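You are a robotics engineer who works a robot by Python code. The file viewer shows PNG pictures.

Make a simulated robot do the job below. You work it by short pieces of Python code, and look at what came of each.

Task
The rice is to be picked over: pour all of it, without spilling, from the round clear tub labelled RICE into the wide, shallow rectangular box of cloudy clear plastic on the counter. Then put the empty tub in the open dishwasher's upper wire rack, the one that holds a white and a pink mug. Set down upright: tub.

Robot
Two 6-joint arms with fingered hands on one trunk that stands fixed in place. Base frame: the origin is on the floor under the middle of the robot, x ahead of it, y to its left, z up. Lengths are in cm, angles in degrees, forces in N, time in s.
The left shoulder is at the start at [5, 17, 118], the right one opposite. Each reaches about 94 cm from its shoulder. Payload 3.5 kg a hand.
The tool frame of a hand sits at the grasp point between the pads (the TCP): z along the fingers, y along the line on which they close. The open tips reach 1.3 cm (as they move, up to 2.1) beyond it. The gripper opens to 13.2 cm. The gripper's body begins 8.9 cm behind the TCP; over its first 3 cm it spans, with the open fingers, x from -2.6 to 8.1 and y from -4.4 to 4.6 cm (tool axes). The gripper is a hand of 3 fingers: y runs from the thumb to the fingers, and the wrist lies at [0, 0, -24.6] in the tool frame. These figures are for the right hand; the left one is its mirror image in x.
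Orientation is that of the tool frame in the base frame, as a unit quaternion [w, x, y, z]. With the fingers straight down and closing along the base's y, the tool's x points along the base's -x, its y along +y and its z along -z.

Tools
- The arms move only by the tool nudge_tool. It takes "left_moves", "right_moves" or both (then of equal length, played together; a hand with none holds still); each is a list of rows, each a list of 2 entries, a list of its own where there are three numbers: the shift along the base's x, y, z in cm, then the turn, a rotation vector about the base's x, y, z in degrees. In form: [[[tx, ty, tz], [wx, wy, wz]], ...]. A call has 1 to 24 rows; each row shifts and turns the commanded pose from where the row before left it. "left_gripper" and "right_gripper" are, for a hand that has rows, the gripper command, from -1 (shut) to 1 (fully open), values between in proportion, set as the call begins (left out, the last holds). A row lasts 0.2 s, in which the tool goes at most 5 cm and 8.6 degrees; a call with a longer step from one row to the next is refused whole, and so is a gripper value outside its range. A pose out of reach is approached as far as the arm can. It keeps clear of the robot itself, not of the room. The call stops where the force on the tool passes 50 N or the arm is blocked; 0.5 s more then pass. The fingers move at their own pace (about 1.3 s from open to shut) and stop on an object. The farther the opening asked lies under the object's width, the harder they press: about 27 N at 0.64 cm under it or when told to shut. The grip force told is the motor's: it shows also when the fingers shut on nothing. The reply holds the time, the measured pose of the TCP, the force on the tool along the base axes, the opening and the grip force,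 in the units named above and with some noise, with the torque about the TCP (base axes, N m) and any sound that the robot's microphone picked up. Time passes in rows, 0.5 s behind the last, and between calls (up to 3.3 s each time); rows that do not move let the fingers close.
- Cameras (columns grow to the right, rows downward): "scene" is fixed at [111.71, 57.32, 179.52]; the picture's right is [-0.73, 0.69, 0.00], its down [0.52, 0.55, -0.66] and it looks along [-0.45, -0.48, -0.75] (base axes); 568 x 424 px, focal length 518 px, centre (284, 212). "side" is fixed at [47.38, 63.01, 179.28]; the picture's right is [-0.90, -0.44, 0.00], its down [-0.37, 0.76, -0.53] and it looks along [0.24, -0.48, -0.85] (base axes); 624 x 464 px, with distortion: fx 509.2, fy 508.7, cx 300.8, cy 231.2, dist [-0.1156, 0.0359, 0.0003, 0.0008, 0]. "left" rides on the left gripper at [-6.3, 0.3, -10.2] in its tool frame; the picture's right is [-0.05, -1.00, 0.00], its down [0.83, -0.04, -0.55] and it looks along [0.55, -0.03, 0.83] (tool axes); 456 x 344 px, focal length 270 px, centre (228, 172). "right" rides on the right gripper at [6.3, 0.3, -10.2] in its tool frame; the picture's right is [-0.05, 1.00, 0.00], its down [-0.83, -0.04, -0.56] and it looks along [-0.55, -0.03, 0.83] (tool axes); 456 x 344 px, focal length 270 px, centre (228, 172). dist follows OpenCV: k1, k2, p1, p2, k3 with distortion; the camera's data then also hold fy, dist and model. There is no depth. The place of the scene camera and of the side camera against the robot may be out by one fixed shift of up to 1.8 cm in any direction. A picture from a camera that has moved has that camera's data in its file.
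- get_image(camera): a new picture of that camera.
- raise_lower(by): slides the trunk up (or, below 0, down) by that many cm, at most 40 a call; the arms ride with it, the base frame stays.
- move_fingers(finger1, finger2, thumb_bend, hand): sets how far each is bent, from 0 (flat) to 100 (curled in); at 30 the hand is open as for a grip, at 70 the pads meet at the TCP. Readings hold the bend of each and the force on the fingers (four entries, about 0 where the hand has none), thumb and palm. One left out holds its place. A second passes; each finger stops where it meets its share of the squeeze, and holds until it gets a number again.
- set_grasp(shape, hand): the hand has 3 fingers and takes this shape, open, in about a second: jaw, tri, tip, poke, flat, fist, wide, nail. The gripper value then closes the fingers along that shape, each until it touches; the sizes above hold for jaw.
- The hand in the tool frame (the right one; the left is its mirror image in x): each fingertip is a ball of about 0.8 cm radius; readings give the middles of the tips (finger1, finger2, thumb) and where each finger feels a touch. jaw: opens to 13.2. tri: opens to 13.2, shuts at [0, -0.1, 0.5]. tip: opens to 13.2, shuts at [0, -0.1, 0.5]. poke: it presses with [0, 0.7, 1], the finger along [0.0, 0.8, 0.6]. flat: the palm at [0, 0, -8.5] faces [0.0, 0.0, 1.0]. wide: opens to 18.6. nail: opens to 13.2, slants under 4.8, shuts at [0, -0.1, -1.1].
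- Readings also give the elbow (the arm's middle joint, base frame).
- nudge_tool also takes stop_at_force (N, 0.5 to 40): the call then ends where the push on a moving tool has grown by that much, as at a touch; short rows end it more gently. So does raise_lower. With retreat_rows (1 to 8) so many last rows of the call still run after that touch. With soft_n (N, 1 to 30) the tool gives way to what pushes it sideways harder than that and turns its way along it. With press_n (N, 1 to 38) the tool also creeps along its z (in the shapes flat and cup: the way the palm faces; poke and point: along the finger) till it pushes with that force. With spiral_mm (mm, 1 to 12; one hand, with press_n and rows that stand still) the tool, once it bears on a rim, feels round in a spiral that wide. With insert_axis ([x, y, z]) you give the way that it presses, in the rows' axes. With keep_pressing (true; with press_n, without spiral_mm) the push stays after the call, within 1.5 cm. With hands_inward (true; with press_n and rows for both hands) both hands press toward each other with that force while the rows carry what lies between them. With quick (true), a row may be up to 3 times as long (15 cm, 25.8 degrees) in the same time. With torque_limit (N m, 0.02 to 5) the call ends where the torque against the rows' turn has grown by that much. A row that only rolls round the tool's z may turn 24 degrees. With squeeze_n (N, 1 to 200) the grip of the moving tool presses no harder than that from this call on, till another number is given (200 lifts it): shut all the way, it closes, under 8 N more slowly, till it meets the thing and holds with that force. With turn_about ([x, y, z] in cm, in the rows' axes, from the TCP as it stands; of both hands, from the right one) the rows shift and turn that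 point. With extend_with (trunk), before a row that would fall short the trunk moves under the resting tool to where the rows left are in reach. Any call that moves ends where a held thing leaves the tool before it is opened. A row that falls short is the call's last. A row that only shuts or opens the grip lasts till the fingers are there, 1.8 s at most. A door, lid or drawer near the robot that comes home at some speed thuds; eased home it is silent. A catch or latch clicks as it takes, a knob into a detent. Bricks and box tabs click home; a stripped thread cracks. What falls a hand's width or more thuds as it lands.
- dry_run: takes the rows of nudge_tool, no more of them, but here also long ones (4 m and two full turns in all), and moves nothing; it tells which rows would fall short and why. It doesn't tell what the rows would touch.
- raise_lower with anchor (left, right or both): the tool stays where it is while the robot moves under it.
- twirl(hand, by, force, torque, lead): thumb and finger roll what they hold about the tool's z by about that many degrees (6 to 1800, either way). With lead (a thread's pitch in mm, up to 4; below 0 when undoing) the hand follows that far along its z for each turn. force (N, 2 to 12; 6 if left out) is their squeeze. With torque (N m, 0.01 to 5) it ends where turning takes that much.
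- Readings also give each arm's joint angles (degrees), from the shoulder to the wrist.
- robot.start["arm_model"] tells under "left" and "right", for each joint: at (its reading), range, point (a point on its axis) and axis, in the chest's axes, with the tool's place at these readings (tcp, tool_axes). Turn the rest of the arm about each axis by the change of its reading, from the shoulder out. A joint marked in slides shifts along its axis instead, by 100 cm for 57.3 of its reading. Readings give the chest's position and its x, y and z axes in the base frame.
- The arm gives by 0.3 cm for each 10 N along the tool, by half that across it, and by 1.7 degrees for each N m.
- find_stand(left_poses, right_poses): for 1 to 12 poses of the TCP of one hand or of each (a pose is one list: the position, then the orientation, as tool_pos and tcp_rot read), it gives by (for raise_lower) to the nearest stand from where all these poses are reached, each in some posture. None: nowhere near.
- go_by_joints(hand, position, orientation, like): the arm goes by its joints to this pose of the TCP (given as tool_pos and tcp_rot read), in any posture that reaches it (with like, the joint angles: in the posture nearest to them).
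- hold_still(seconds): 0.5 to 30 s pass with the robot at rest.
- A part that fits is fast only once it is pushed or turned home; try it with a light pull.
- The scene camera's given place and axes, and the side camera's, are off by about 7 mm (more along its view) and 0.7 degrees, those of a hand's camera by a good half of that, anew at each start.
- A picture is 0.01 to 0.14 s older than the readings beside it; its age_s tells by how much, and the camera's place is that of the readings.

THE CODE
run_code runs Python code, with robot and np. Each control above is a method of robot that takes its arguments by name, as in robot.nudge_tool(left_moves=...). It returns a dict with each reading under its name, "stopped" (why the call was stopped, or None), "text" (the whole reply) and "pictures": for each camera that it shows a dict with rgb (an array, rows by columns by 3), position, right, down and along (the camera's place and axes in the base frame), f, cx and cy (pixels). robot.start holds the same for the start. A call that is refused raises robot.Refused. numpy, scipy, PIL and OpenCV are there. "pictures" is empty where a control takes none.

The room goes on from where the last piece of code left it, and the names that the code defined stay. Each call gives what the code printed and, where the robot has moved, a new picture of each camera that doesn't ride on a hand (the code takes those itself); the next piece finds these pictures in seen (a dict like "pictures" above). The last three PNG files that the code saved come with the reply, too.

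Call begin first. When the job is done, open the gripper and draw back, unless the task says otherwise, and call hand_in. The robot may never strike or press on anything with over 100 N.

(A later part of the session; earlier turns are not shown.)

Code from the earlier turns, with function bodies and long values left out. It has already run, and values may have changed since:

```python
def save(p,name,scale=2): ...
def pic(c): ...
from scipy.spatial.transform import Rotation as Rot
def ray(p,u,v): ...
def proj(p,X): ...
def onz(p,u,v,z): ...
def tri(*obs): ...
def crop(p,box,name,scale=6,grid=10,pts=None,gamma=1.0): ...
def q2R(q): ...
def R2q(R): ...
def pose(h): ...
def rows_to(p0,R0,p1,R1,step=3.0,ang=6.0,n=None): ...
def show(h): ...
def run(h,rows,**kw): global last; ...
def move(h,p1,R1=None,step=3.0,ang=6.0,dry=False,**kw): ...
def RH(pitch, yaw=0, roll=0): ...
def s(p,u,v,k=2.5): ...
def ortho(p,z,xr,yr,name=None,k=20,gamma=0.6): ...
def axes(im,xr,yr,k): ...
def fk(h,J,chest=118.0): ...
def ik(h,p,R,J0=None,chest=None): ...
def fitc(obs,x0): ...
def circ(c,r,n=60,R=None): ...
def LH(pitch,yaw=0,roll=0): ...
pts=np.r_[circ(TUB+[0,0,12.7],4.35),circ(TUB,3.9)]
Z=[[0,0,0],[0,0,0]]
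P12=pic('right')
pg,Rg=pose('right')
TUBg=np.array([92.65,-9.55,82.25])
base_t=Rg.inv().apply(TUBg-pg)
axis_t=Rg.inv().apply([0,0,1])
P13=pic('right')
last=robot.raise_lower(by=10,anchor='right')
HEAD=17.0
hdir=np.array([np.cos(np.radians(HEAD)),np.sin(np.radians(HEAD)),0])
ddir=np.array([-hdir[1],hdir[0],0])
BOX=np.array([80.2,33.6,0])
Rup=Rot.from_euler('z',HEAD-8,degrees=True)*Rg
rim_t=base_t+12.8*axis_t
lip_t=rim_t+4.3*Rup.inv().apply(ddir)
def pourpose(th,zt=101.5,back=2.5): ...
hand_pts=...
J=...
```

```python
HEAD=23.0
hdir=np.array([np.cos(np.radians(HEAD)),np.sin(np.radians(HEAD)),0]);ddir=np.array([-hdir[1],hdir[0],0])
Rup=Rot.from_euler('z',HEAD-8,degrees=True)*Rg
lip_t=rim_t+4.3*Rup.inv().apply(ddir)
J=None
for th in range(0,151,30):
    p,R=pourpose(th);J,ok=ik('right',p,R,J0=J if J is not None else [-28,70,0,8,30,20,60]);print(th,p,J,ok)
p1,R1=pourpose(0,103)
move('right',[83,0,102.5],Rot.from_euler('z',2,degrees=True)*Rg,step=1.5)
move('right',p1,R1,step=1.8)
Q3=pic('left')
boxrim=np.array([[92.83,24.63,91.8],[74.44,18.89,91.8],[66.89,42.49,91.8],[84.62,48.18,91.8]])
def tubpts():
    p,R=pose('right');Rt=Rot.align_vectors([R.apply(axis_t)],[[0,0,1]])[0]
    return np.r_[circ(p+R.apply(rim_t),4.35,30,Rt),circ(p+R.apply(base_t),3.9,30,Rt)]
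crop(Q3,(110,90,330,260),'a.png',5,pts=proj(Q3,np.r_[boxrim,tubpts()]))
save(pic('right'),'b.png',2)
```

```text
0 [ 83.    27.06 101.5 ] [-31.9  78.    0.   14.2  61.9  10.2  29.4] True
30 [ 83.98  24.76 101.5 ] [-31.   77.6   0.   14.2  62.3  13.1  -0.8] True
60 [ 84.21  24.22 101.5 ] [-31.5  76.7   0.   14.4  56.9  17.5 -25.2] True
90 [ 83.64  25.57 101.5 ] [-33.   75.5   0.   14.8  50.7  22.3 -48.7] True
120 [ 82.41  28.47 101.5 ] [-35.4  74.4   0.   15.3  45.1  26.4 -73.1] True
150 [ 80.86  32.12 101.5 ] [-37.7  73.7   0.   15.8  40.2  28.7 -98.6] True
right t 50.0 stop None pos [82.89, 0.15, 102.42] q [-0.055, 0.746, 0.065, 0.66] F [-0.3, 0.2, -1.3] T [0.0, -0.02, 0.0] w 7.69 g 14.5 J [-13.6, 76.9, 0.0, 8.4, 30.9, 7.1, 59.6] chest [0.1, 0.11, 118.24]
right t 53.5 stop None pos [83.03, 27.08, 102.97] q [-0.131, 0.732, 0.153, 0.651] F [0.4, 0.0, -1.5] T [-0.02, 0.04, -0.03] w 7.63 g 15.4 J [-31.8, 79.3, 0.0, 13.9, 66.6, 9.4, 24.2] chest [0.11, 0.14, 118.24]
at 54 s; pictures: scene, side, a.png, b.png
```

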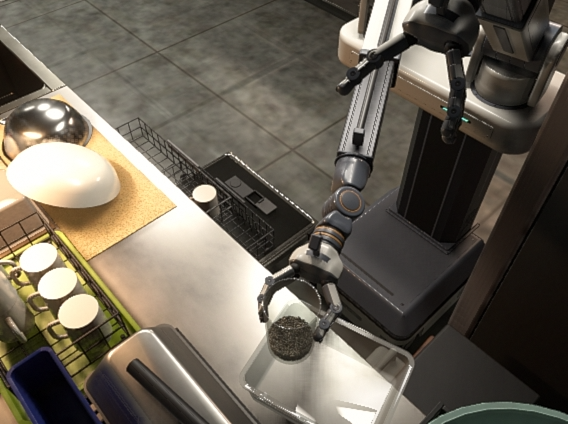

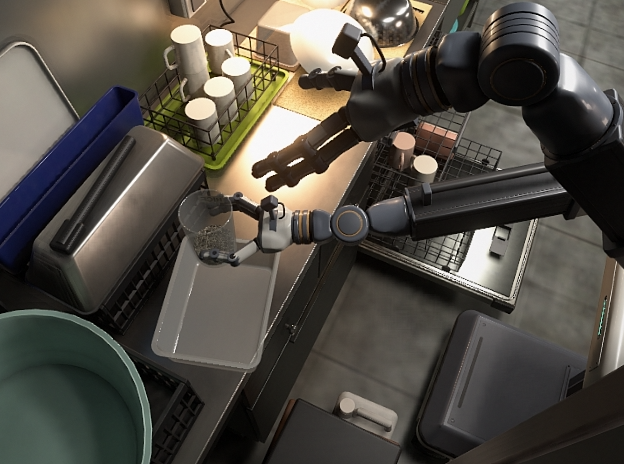

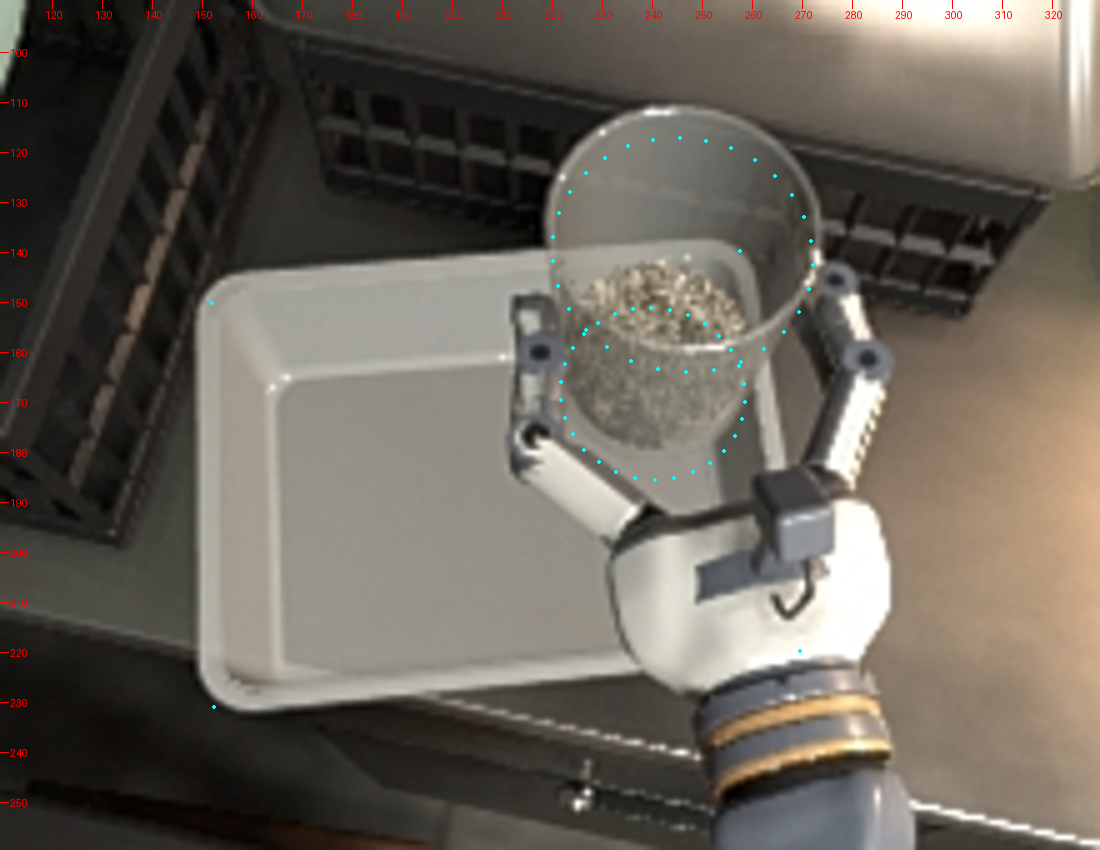

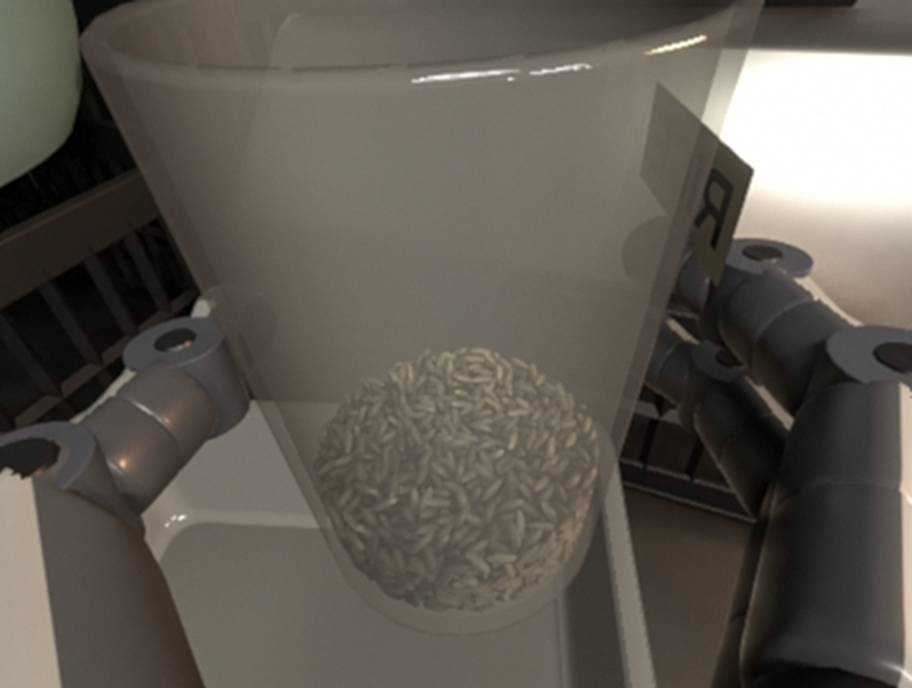

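```python
BOX=np.array([79.8,33.6,0])
def path(h,poses,**kw):
    p,R=pose(h);rows=[]
    for p1,R1 in poses:
        rows+=rows_to(p,R,p1,R1,step=3,ang=6);p,R=np.array(p1),R1
    return run(h,rows,**kw)
path('right',[pourpose(th,101.5+1.5*max(0,1-th/40)) for th in np.arange(3.5,70.1,3.5)])
Q4=pic('left');crop(Q4,(110,90,330,260),'a.png',5)
save(pic('right'),'b.png',2)
crop(pic('side'),(130,170,330,380),'c.png',4.5)
```

```text
right t 58.2 stop None pos [83.56, 24.3, 101.43] q [0.316, 0.523, 0.495, 0.617] F [-0.3, -0.1, -2.7] T [0.05, 0.0, 0.0] w 7.65 g 14.7 J [-32.0, 76.3, 0.0, 14.1, 54.9, 19.3, -33.2] chest [0.11, 0.14, 118.24]
at 59 s; pictures: scene, side, a.png, b.png, c.png
```

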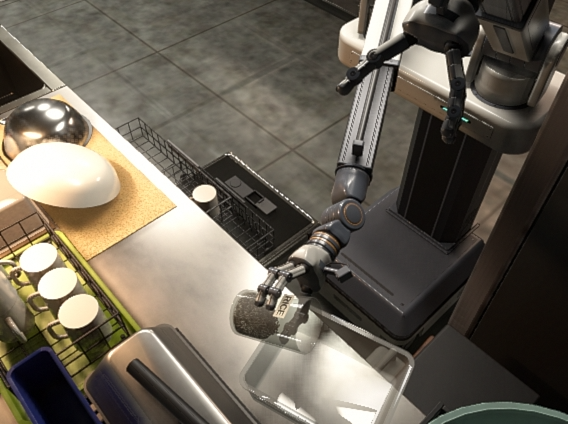

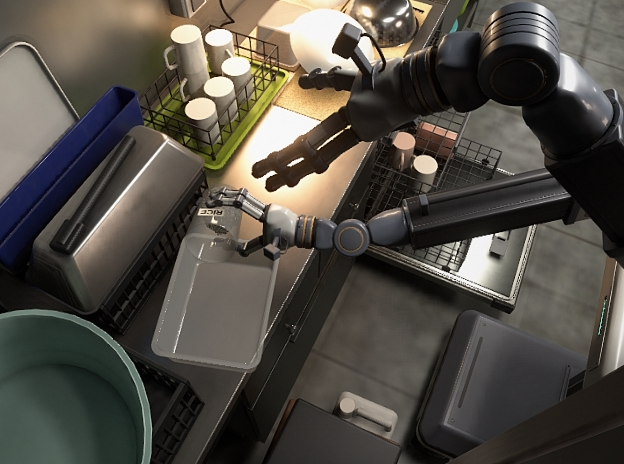

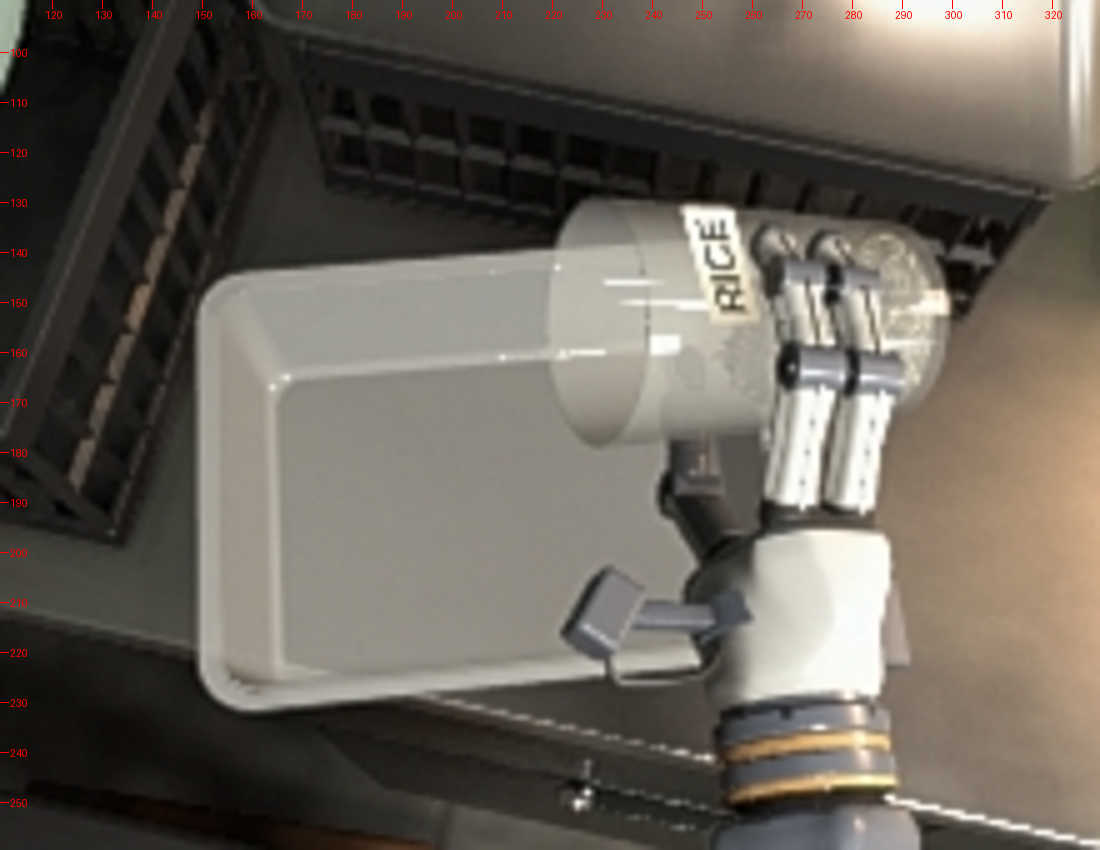

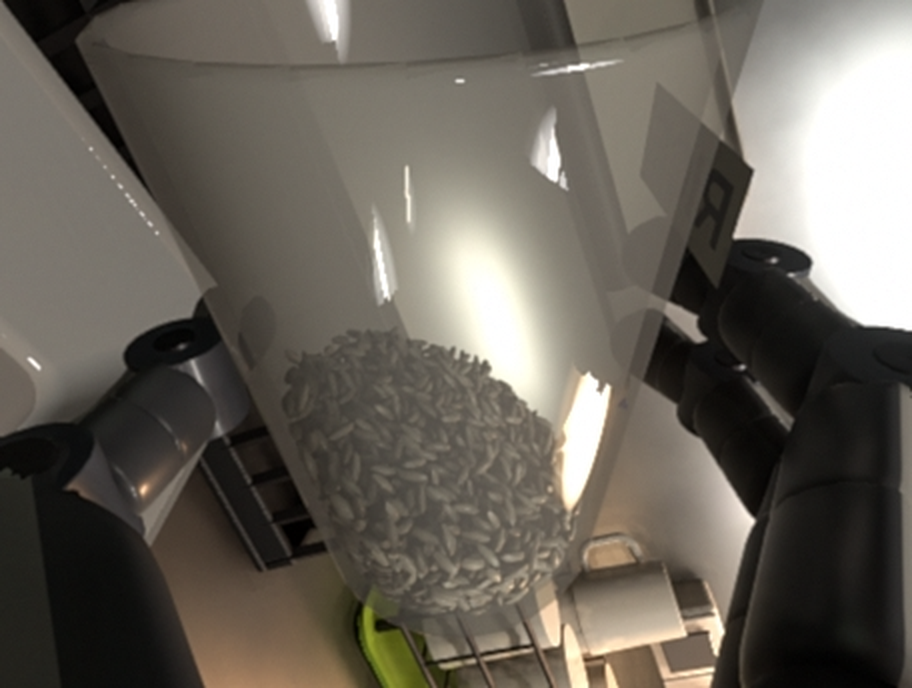

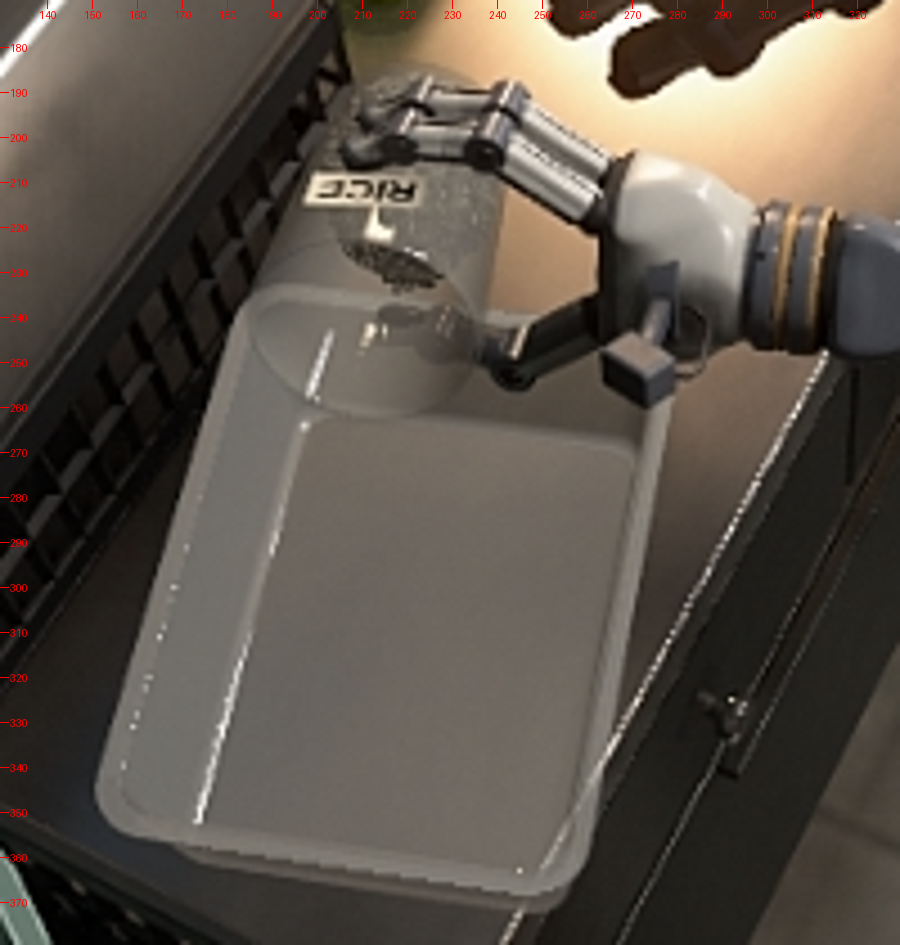

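```python
D4=pic('side')
p,R=pose('right')
print('lip model',p+R.apply(lip_t),'rim centre model',p+R.apply(rim_t))
print('rim centre seen',tri((Q4,229,154),(D4,211,241.5)))
path('right',[pourpose(th,101.3) for th in np.arange(71.3,96.1,1.3)])
Q5=pic('left');crop(Q5,(110,90,330,260),'a.png',5)
save(pic('right'),'b.png',2)
crop(pic('side'),(130,170,330,380),'c.png',4.5)
```

```text
lip model [80.64 31.13 99.2 ] rim centre model [ 81.21  29.79 103.24]
rim centre seen (array([ 80.98,  29.79, 105.64]), [0.29, 0.29])
right t 63.3 stop None pos [83.13, 26.01, 101.25] q [0.457, 0.392, 0.581, 0.548] F [-1.0, 0.0, -1.5] T [0.03, 0.03, -0.04] w 7.62 g 14.8 J [-33.7, 75.2, 0.0, 14.6, 49.5, 23.5, -53.1] chest [0.11, 0.14, 118.24]
at 64 s; pictures: scene, side, a.png, b.png, c.png
```

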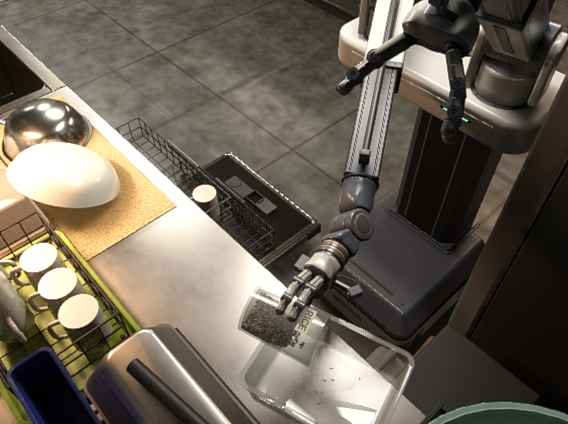

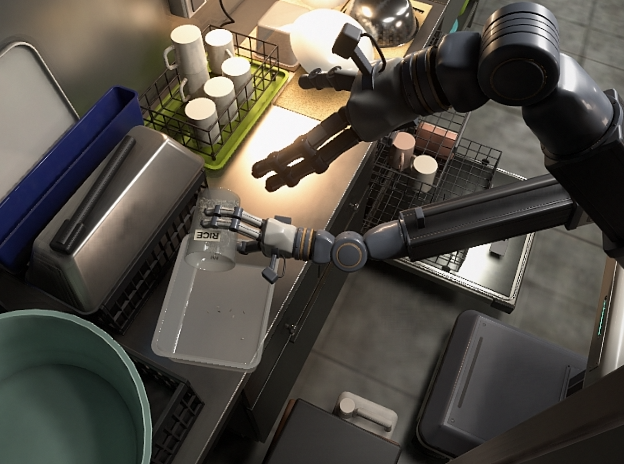

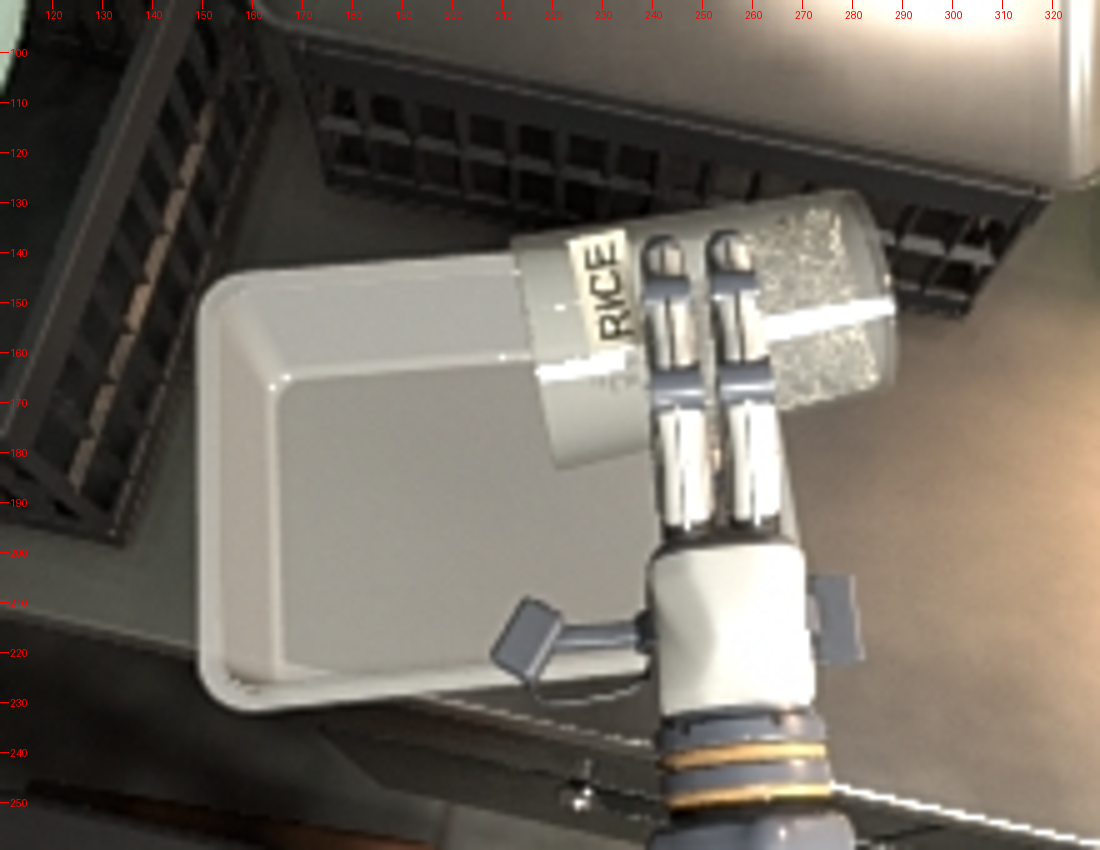

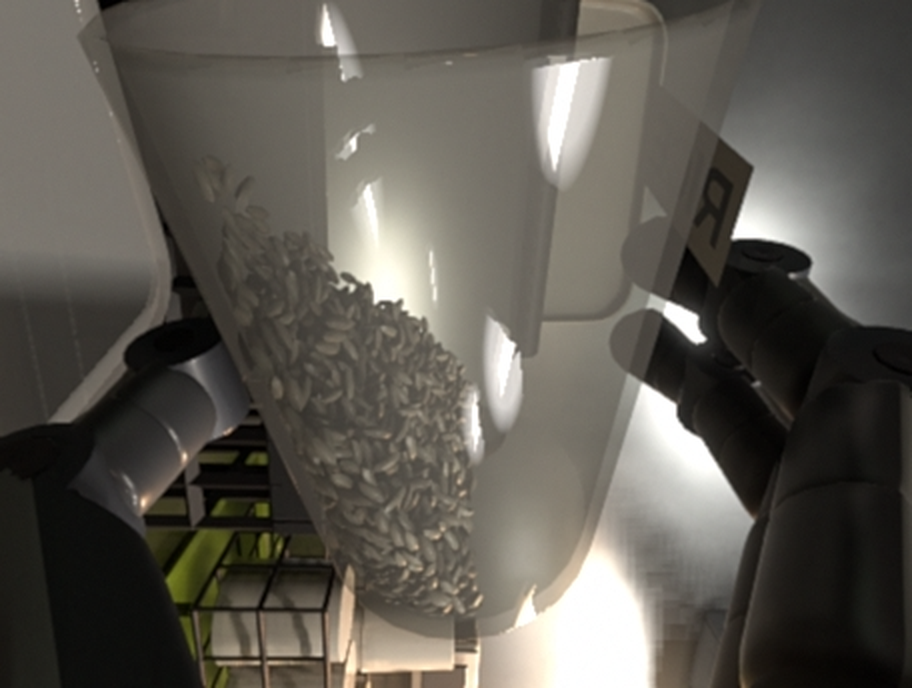

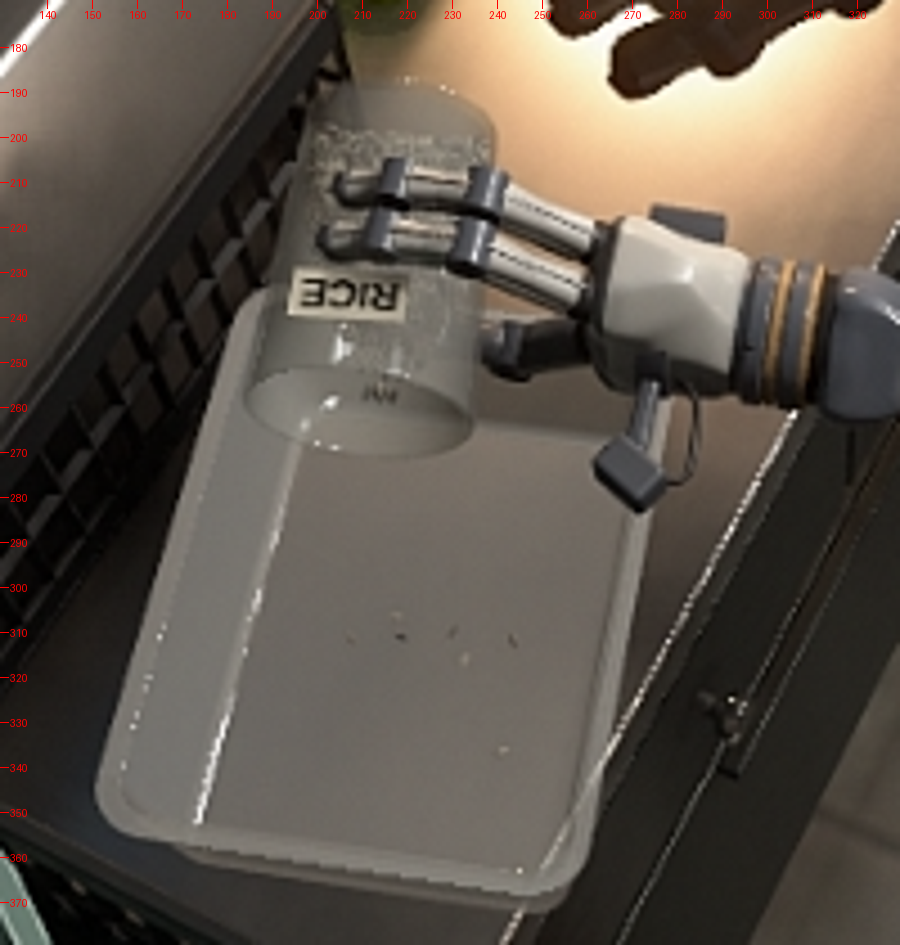

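```python
path('right',[pourpose(th,101.0) for th in np.linspace(96.6,110,24)])
Q5=pic('left');crop(Q5,(110,90,330,260),'a.png',5)
save(pic('right'),'b.png',2)
crop(pic('side'),(130,170,330,380),'c.png',4.5)
```

```text
right t 72.9 stop None pos [82.57, 27.44, 101.17] q [0.528, 0.31, 0.618, 0.494] F [0.1, -0.5, -1.7] T [0.04, -0.03, 0.02] w 7.62 g 14.5 J [-34.7, 74.5, 0.0, 14.9, 46.4, 25.6, -64.7] chest [0.11, 0.14, 118.24]
at 74 s; pictures: scene, side, a.png, b.png, c.png
```

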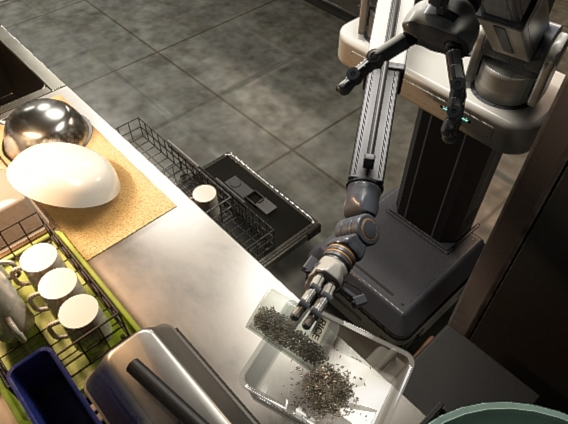

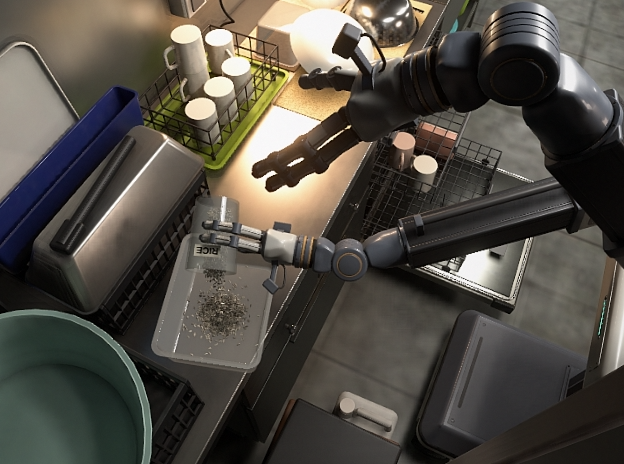

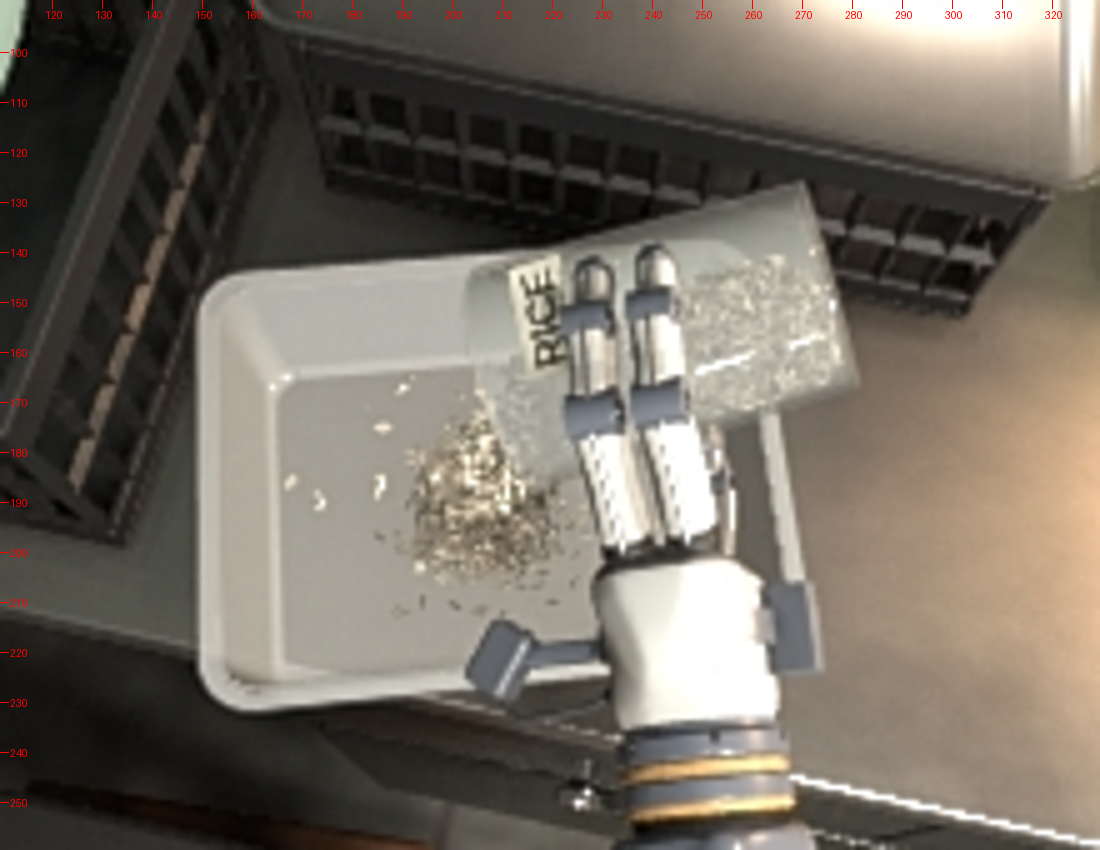

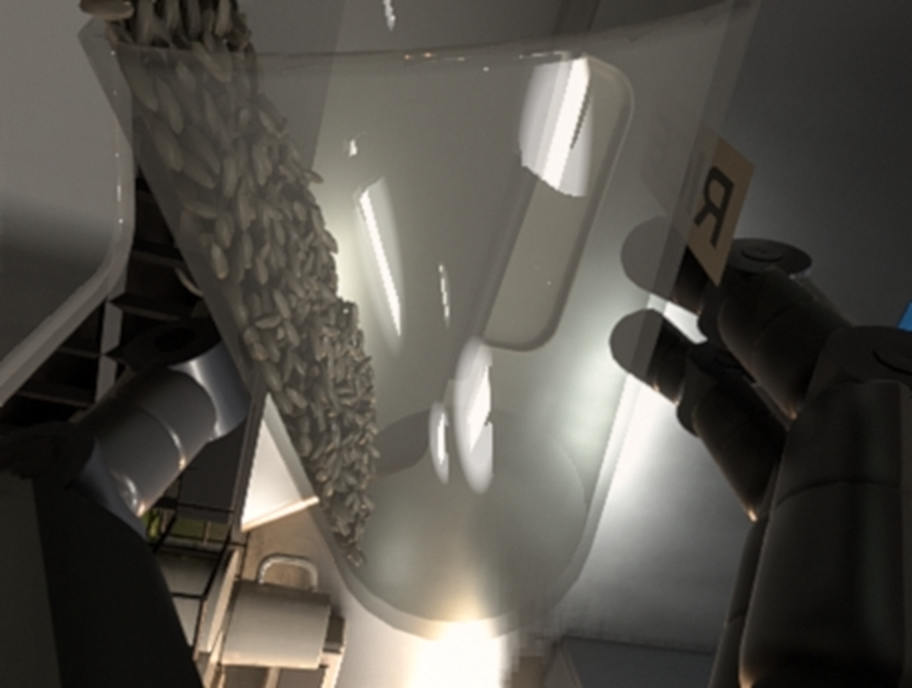

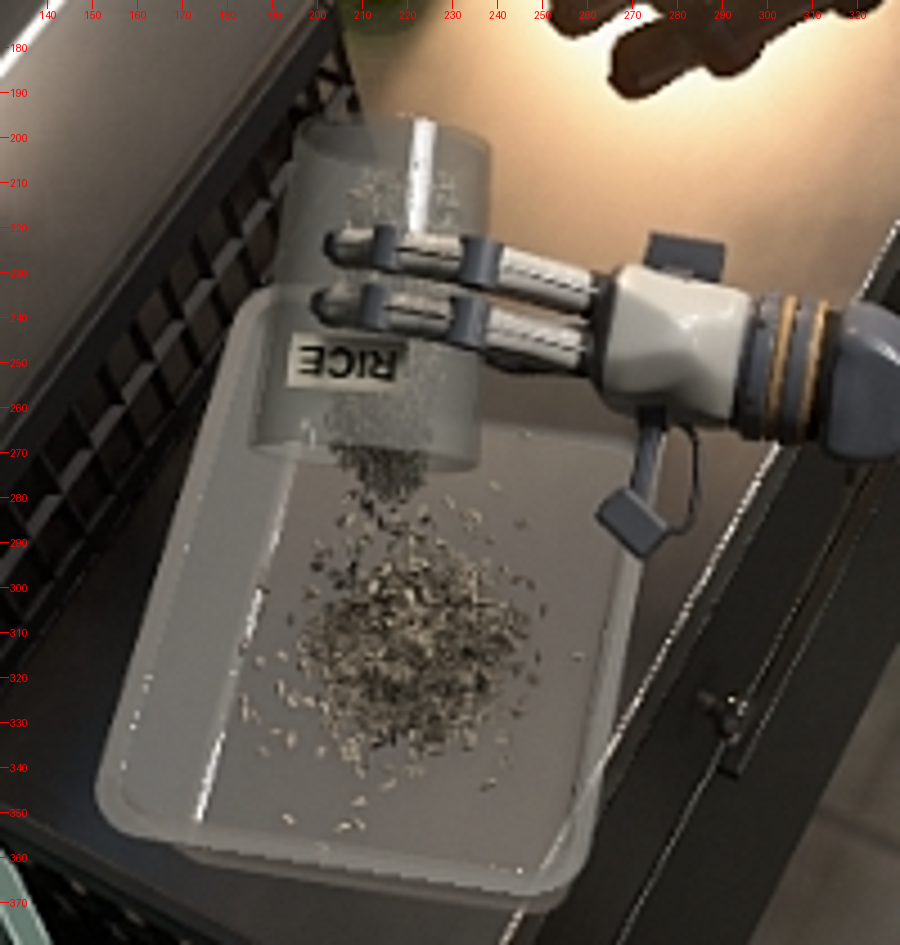

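```python
path('right',[pourpose(th,101.2+0.03*(th-110)) for th in np.linspace(110.8,132,24)])
last=robot.hold_still(seconds=2);show('right');print(last['right_mean force'])
Q5=pic('left');crop(Q5,(110,90,330,260),'a.png',5)
save(pic('right'),'b.png',2)
crop(pic('side'),(130,170,330,380),'c.png',4.5)
```

```text
right t 82.6 stop None pos [81.35, 29.78, 101.78] q [0.617, 0.176, 0.656, 0.398] F [0.8, -0.1, -0.3] T [0.01, 0.0, 0.0] w 7.62 g 14.7 J [-36.6, 74.5, 0.0, 15.1, 44.5, 27.3, -84.8] chest [0.1, 0.14, 118.24]
right t 84.6 stop None pos [81.35, 29.77, 101.77] q [0.617, 0.176, 0.656, 0.398] F [0.1, -0.3, -0.7] T [0.02, 0.04, -0.01] w 7.62 g 15.0 J [-36.6, 74.5, 0.0, 15.1, 44.5, 27.3, -84.8] chest [0.1, 0.14, 118.24]
[-0.05, 0.02, -0.77]
at 85 s; pictures: scene, side, a.png, b.png, c.png
```

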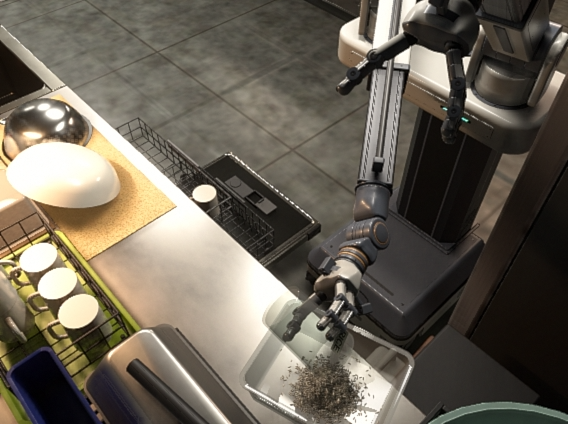

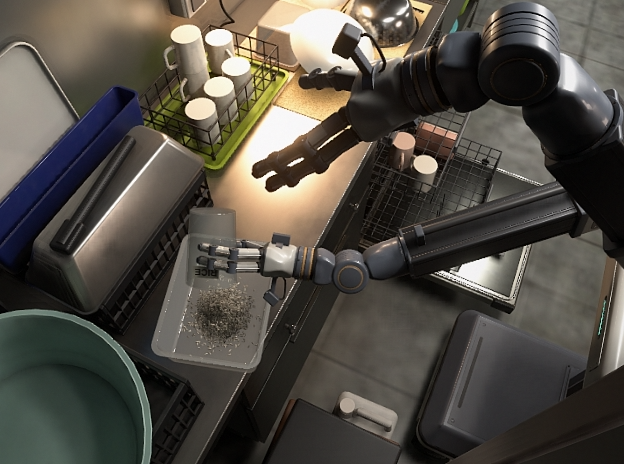

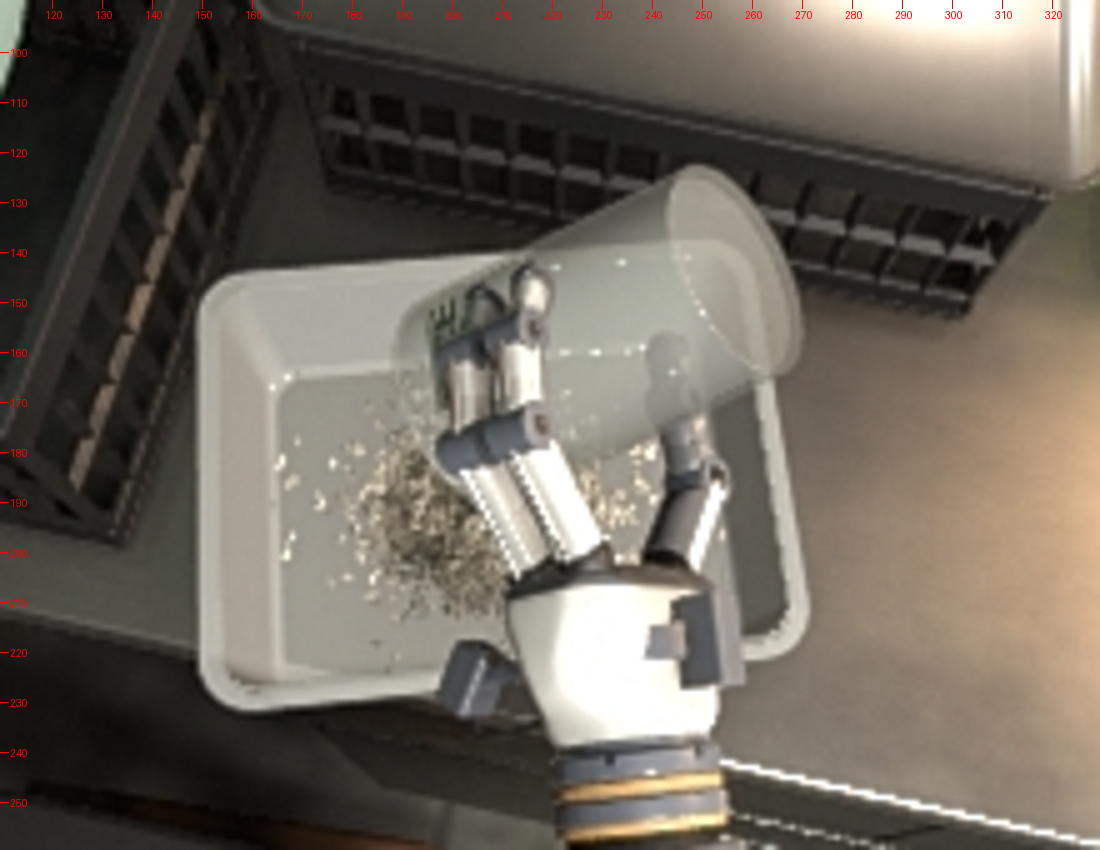

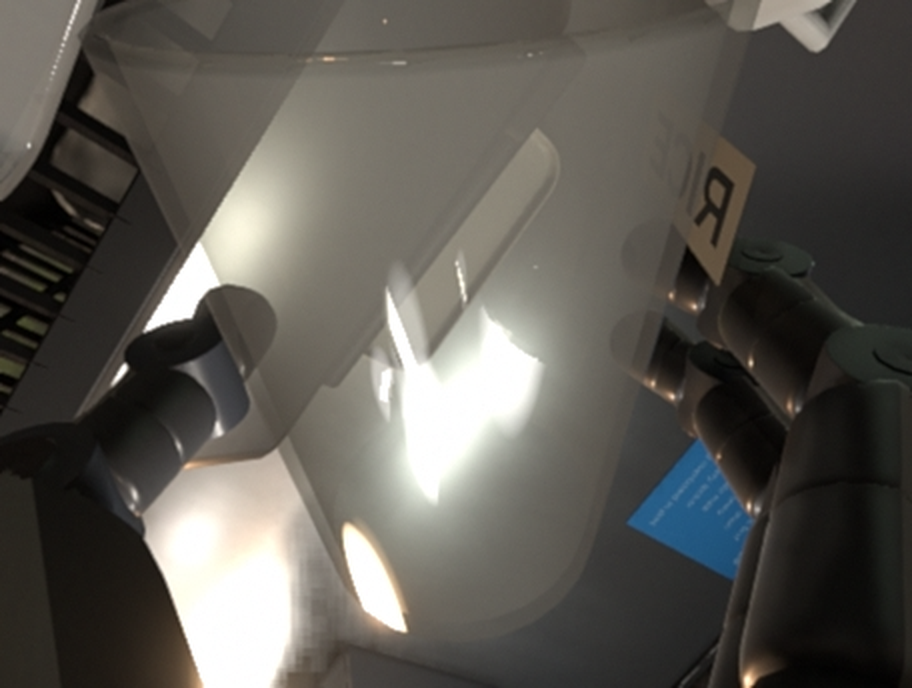

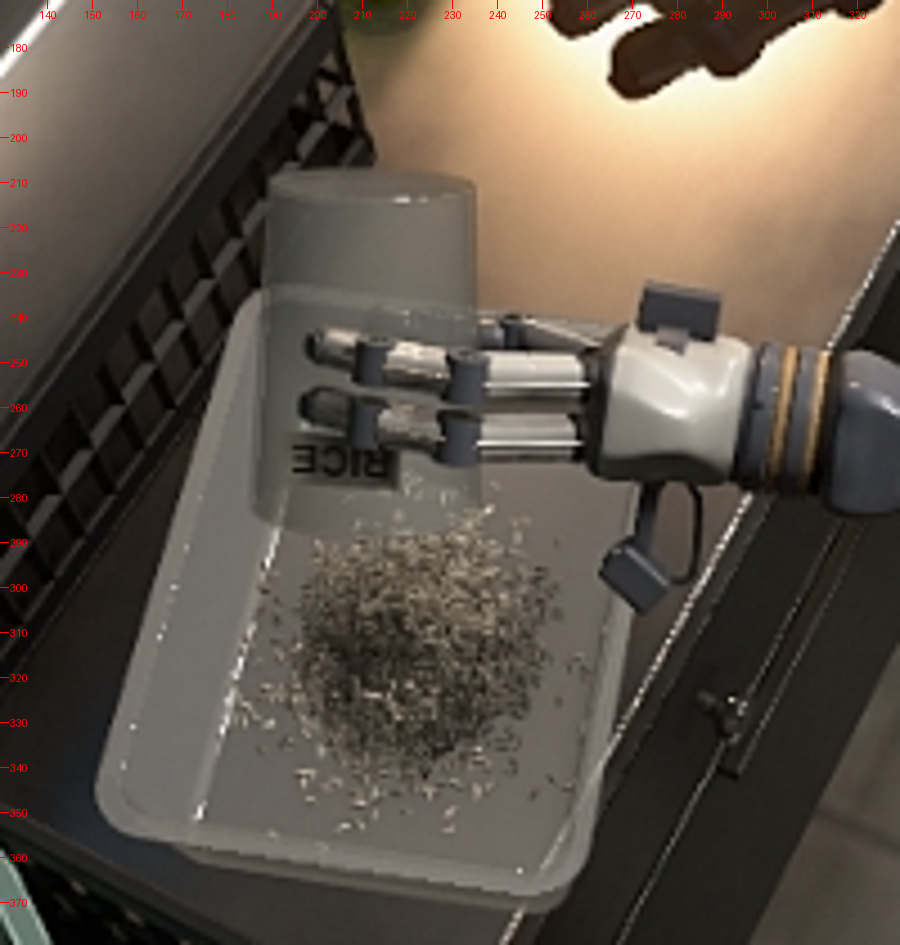

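```python
path('right',[pourpose(th,102+1.5*min(1,(132-th)/30)) for th in np.linspace(126.5,0,24)])
Q5=pic('left');crop(Q5,(110,90,330,260),'a.png',5)
P14=pic('right');save(P14,'b.png',2)
print(last['right_fingertips'],last['right_touch'])
```

```text
right t 89.8 stop None pos [82.53, 27.27, 103.73] q [-0.127, 0.735, 0.15, 0.649] F [-0.7, -0.1, -1.1] T [0.0, -0.01, -0.02] w 7.59 g 15.5 J [-32.3, 80.0, 0.0, 13.7, 73.7, 9.9, 17.3] chest [0.1, 0.14, 118.24]
[[1.27, 4.46, 0.54], [-1.16, 4.42, 0.5], [-0.05, -5.14, 0.35]] [[1.21, 3.94, 0.26], [-1.19, 4.02, 0.38], [0.01, -4.48, -0.07]]
at 90 s; pictures: scene, side, a.png, b.png
```

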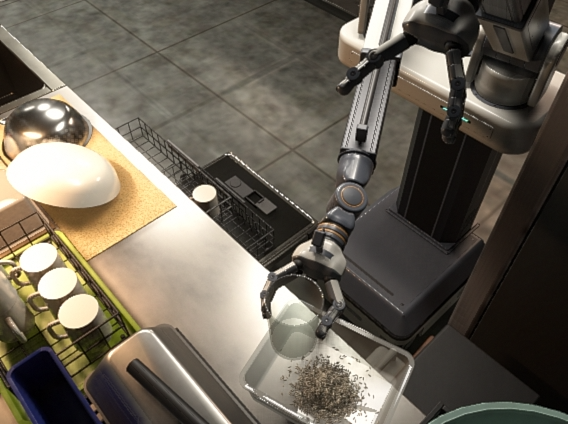

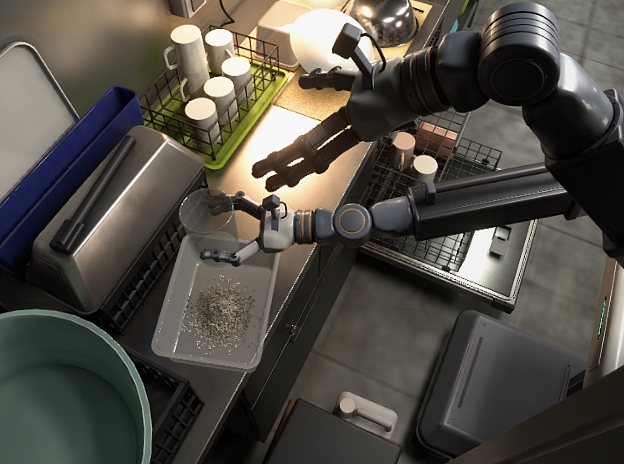

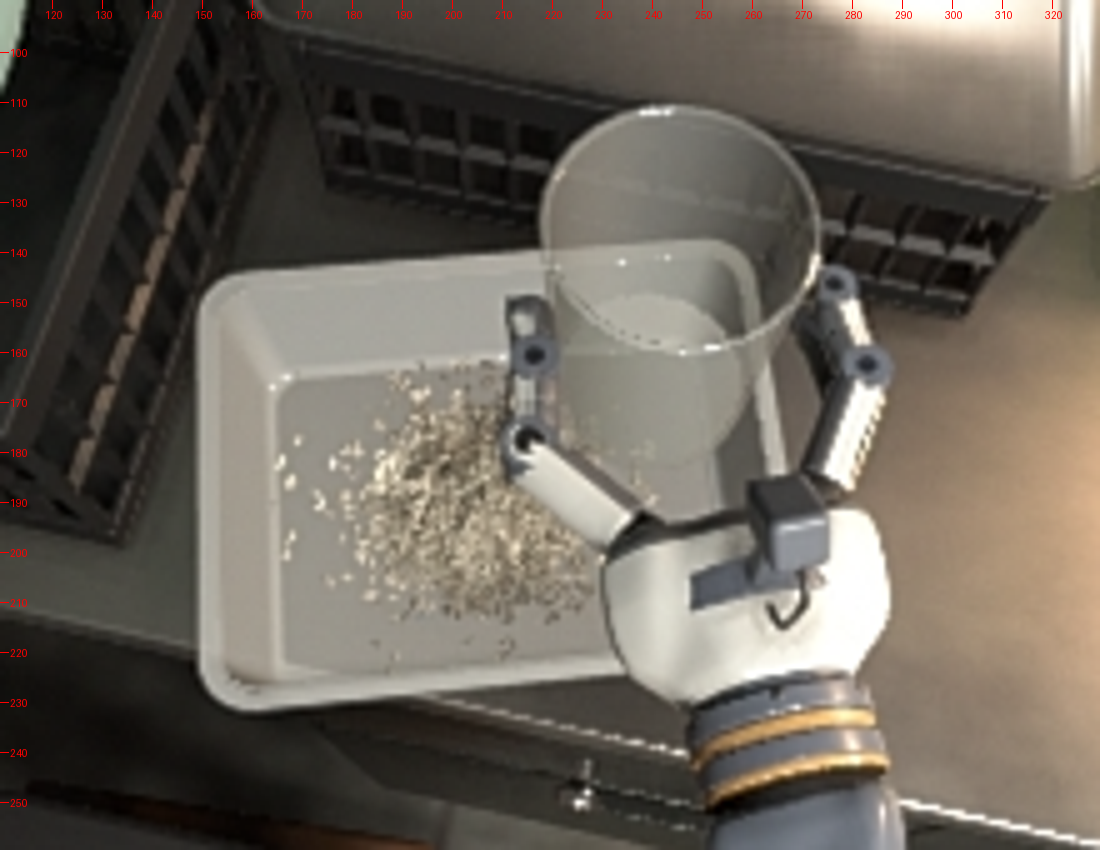

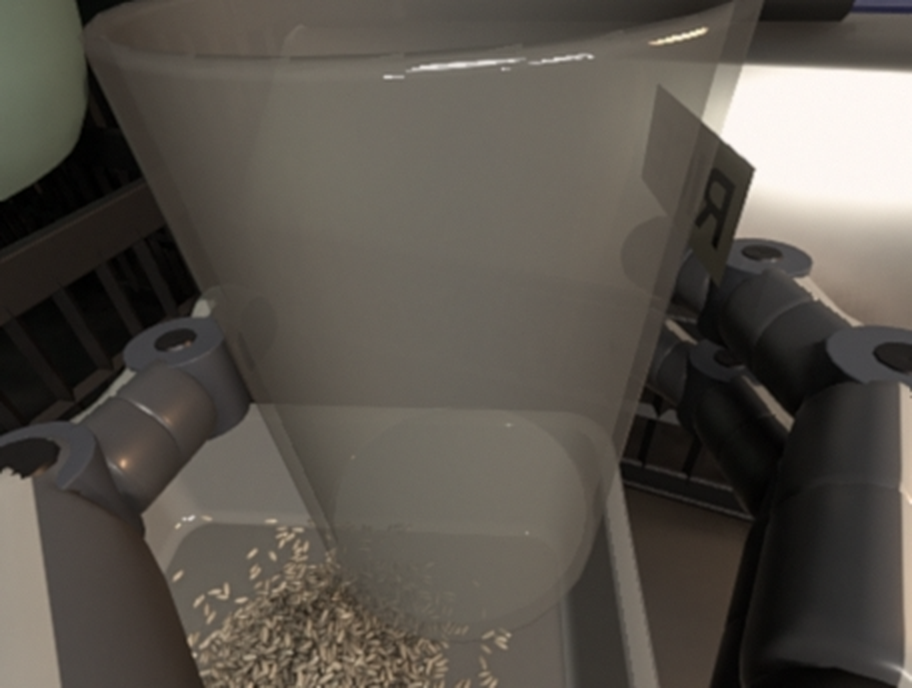

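```python
move('right',[81,4,102],Rot.from_euler('z',4,degrees=True)*Rg,step=2)
move('right',[79.5,-8,97],Rg,step=2)
move('right',[79.5,-8,90.2],Rg,step=1.5)
p,R=pose('right')
run('right',[[[0,0,-0.2],[0,0,0]]]*11,stop_at_force=2.5)
print(last['text'].split('\n')[0:2], last['right_contact_force'])
last=robot.hold_still(seconds=0.6);print(last['right_mean force'],last['right_tool_pos'])
save(pic('right'),'a.png',2)
```

```text
right t 92.6 stop None pos [81.16, 3.91, 101.75] q [-0.07, 0.746, 0.083, 0.657] F [-0.3, 0.2, -0.4] T [-0.02, -0.04, 0.03] w 7.58 g 14.8 J [-16.8, 76.4, 0.0, 8.0, 35.6, 7.8, 55.0] chest [0.1, 0.09, 118.24]
right t 94.4 stop None pos [79.26, -8.15, 97.09] q [-0.044, 0.747, 0.052, 0.662] F [0.0, 0.2, -0.5] T [-0.01, 0.03, -0.02] w 7.58 g 14.5 J [-6.4, 70.2, 0.0, 6.5, -5.8, 13.0, 95.4] chest [0.09, 0.08, 118.24]
right t 95.8 stop None pos [79.59, -7.99, 90.15] q [-0.043, 0.747, 0.051, 0.662] F [0.4, -0.1, 0.0] T [-0.02, 0.05, 0.02] w 7.58 g 15.3 J [-6.5, 63.7, 0.0, 8.3, -3.4, 19.5, 92.9] chest [0.1, 0.09, 118.24]
right t 98.2 stop stopped in row 9 (right hand): the force on the tool changed by as much as was asked; the commanded pose now lies on the row's line, as far along as the tool got pos [79.59, -7.9, 88.69] q [-0.042, 0.747, 0.051, 0.662] F [-0.2, 0.3, 0.3] T [0.02, -0.02, 0.0] w 7.58 g 15.2 J [-6.6, 62.4, 0.0, 8.6, -2.7, 20.7, 92.2] chest [0.08, 0.09, 118.23]
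['time_s: 98.2', 'left_tool_pos: [65.91, 27.98, 138.02]'] [-0.2, 0.3, 0.3]
[-0.45, 0.04, 1.1] [79.62, -7.89, 88.68]
at 99 s; pictures: scene, side, a.png
```

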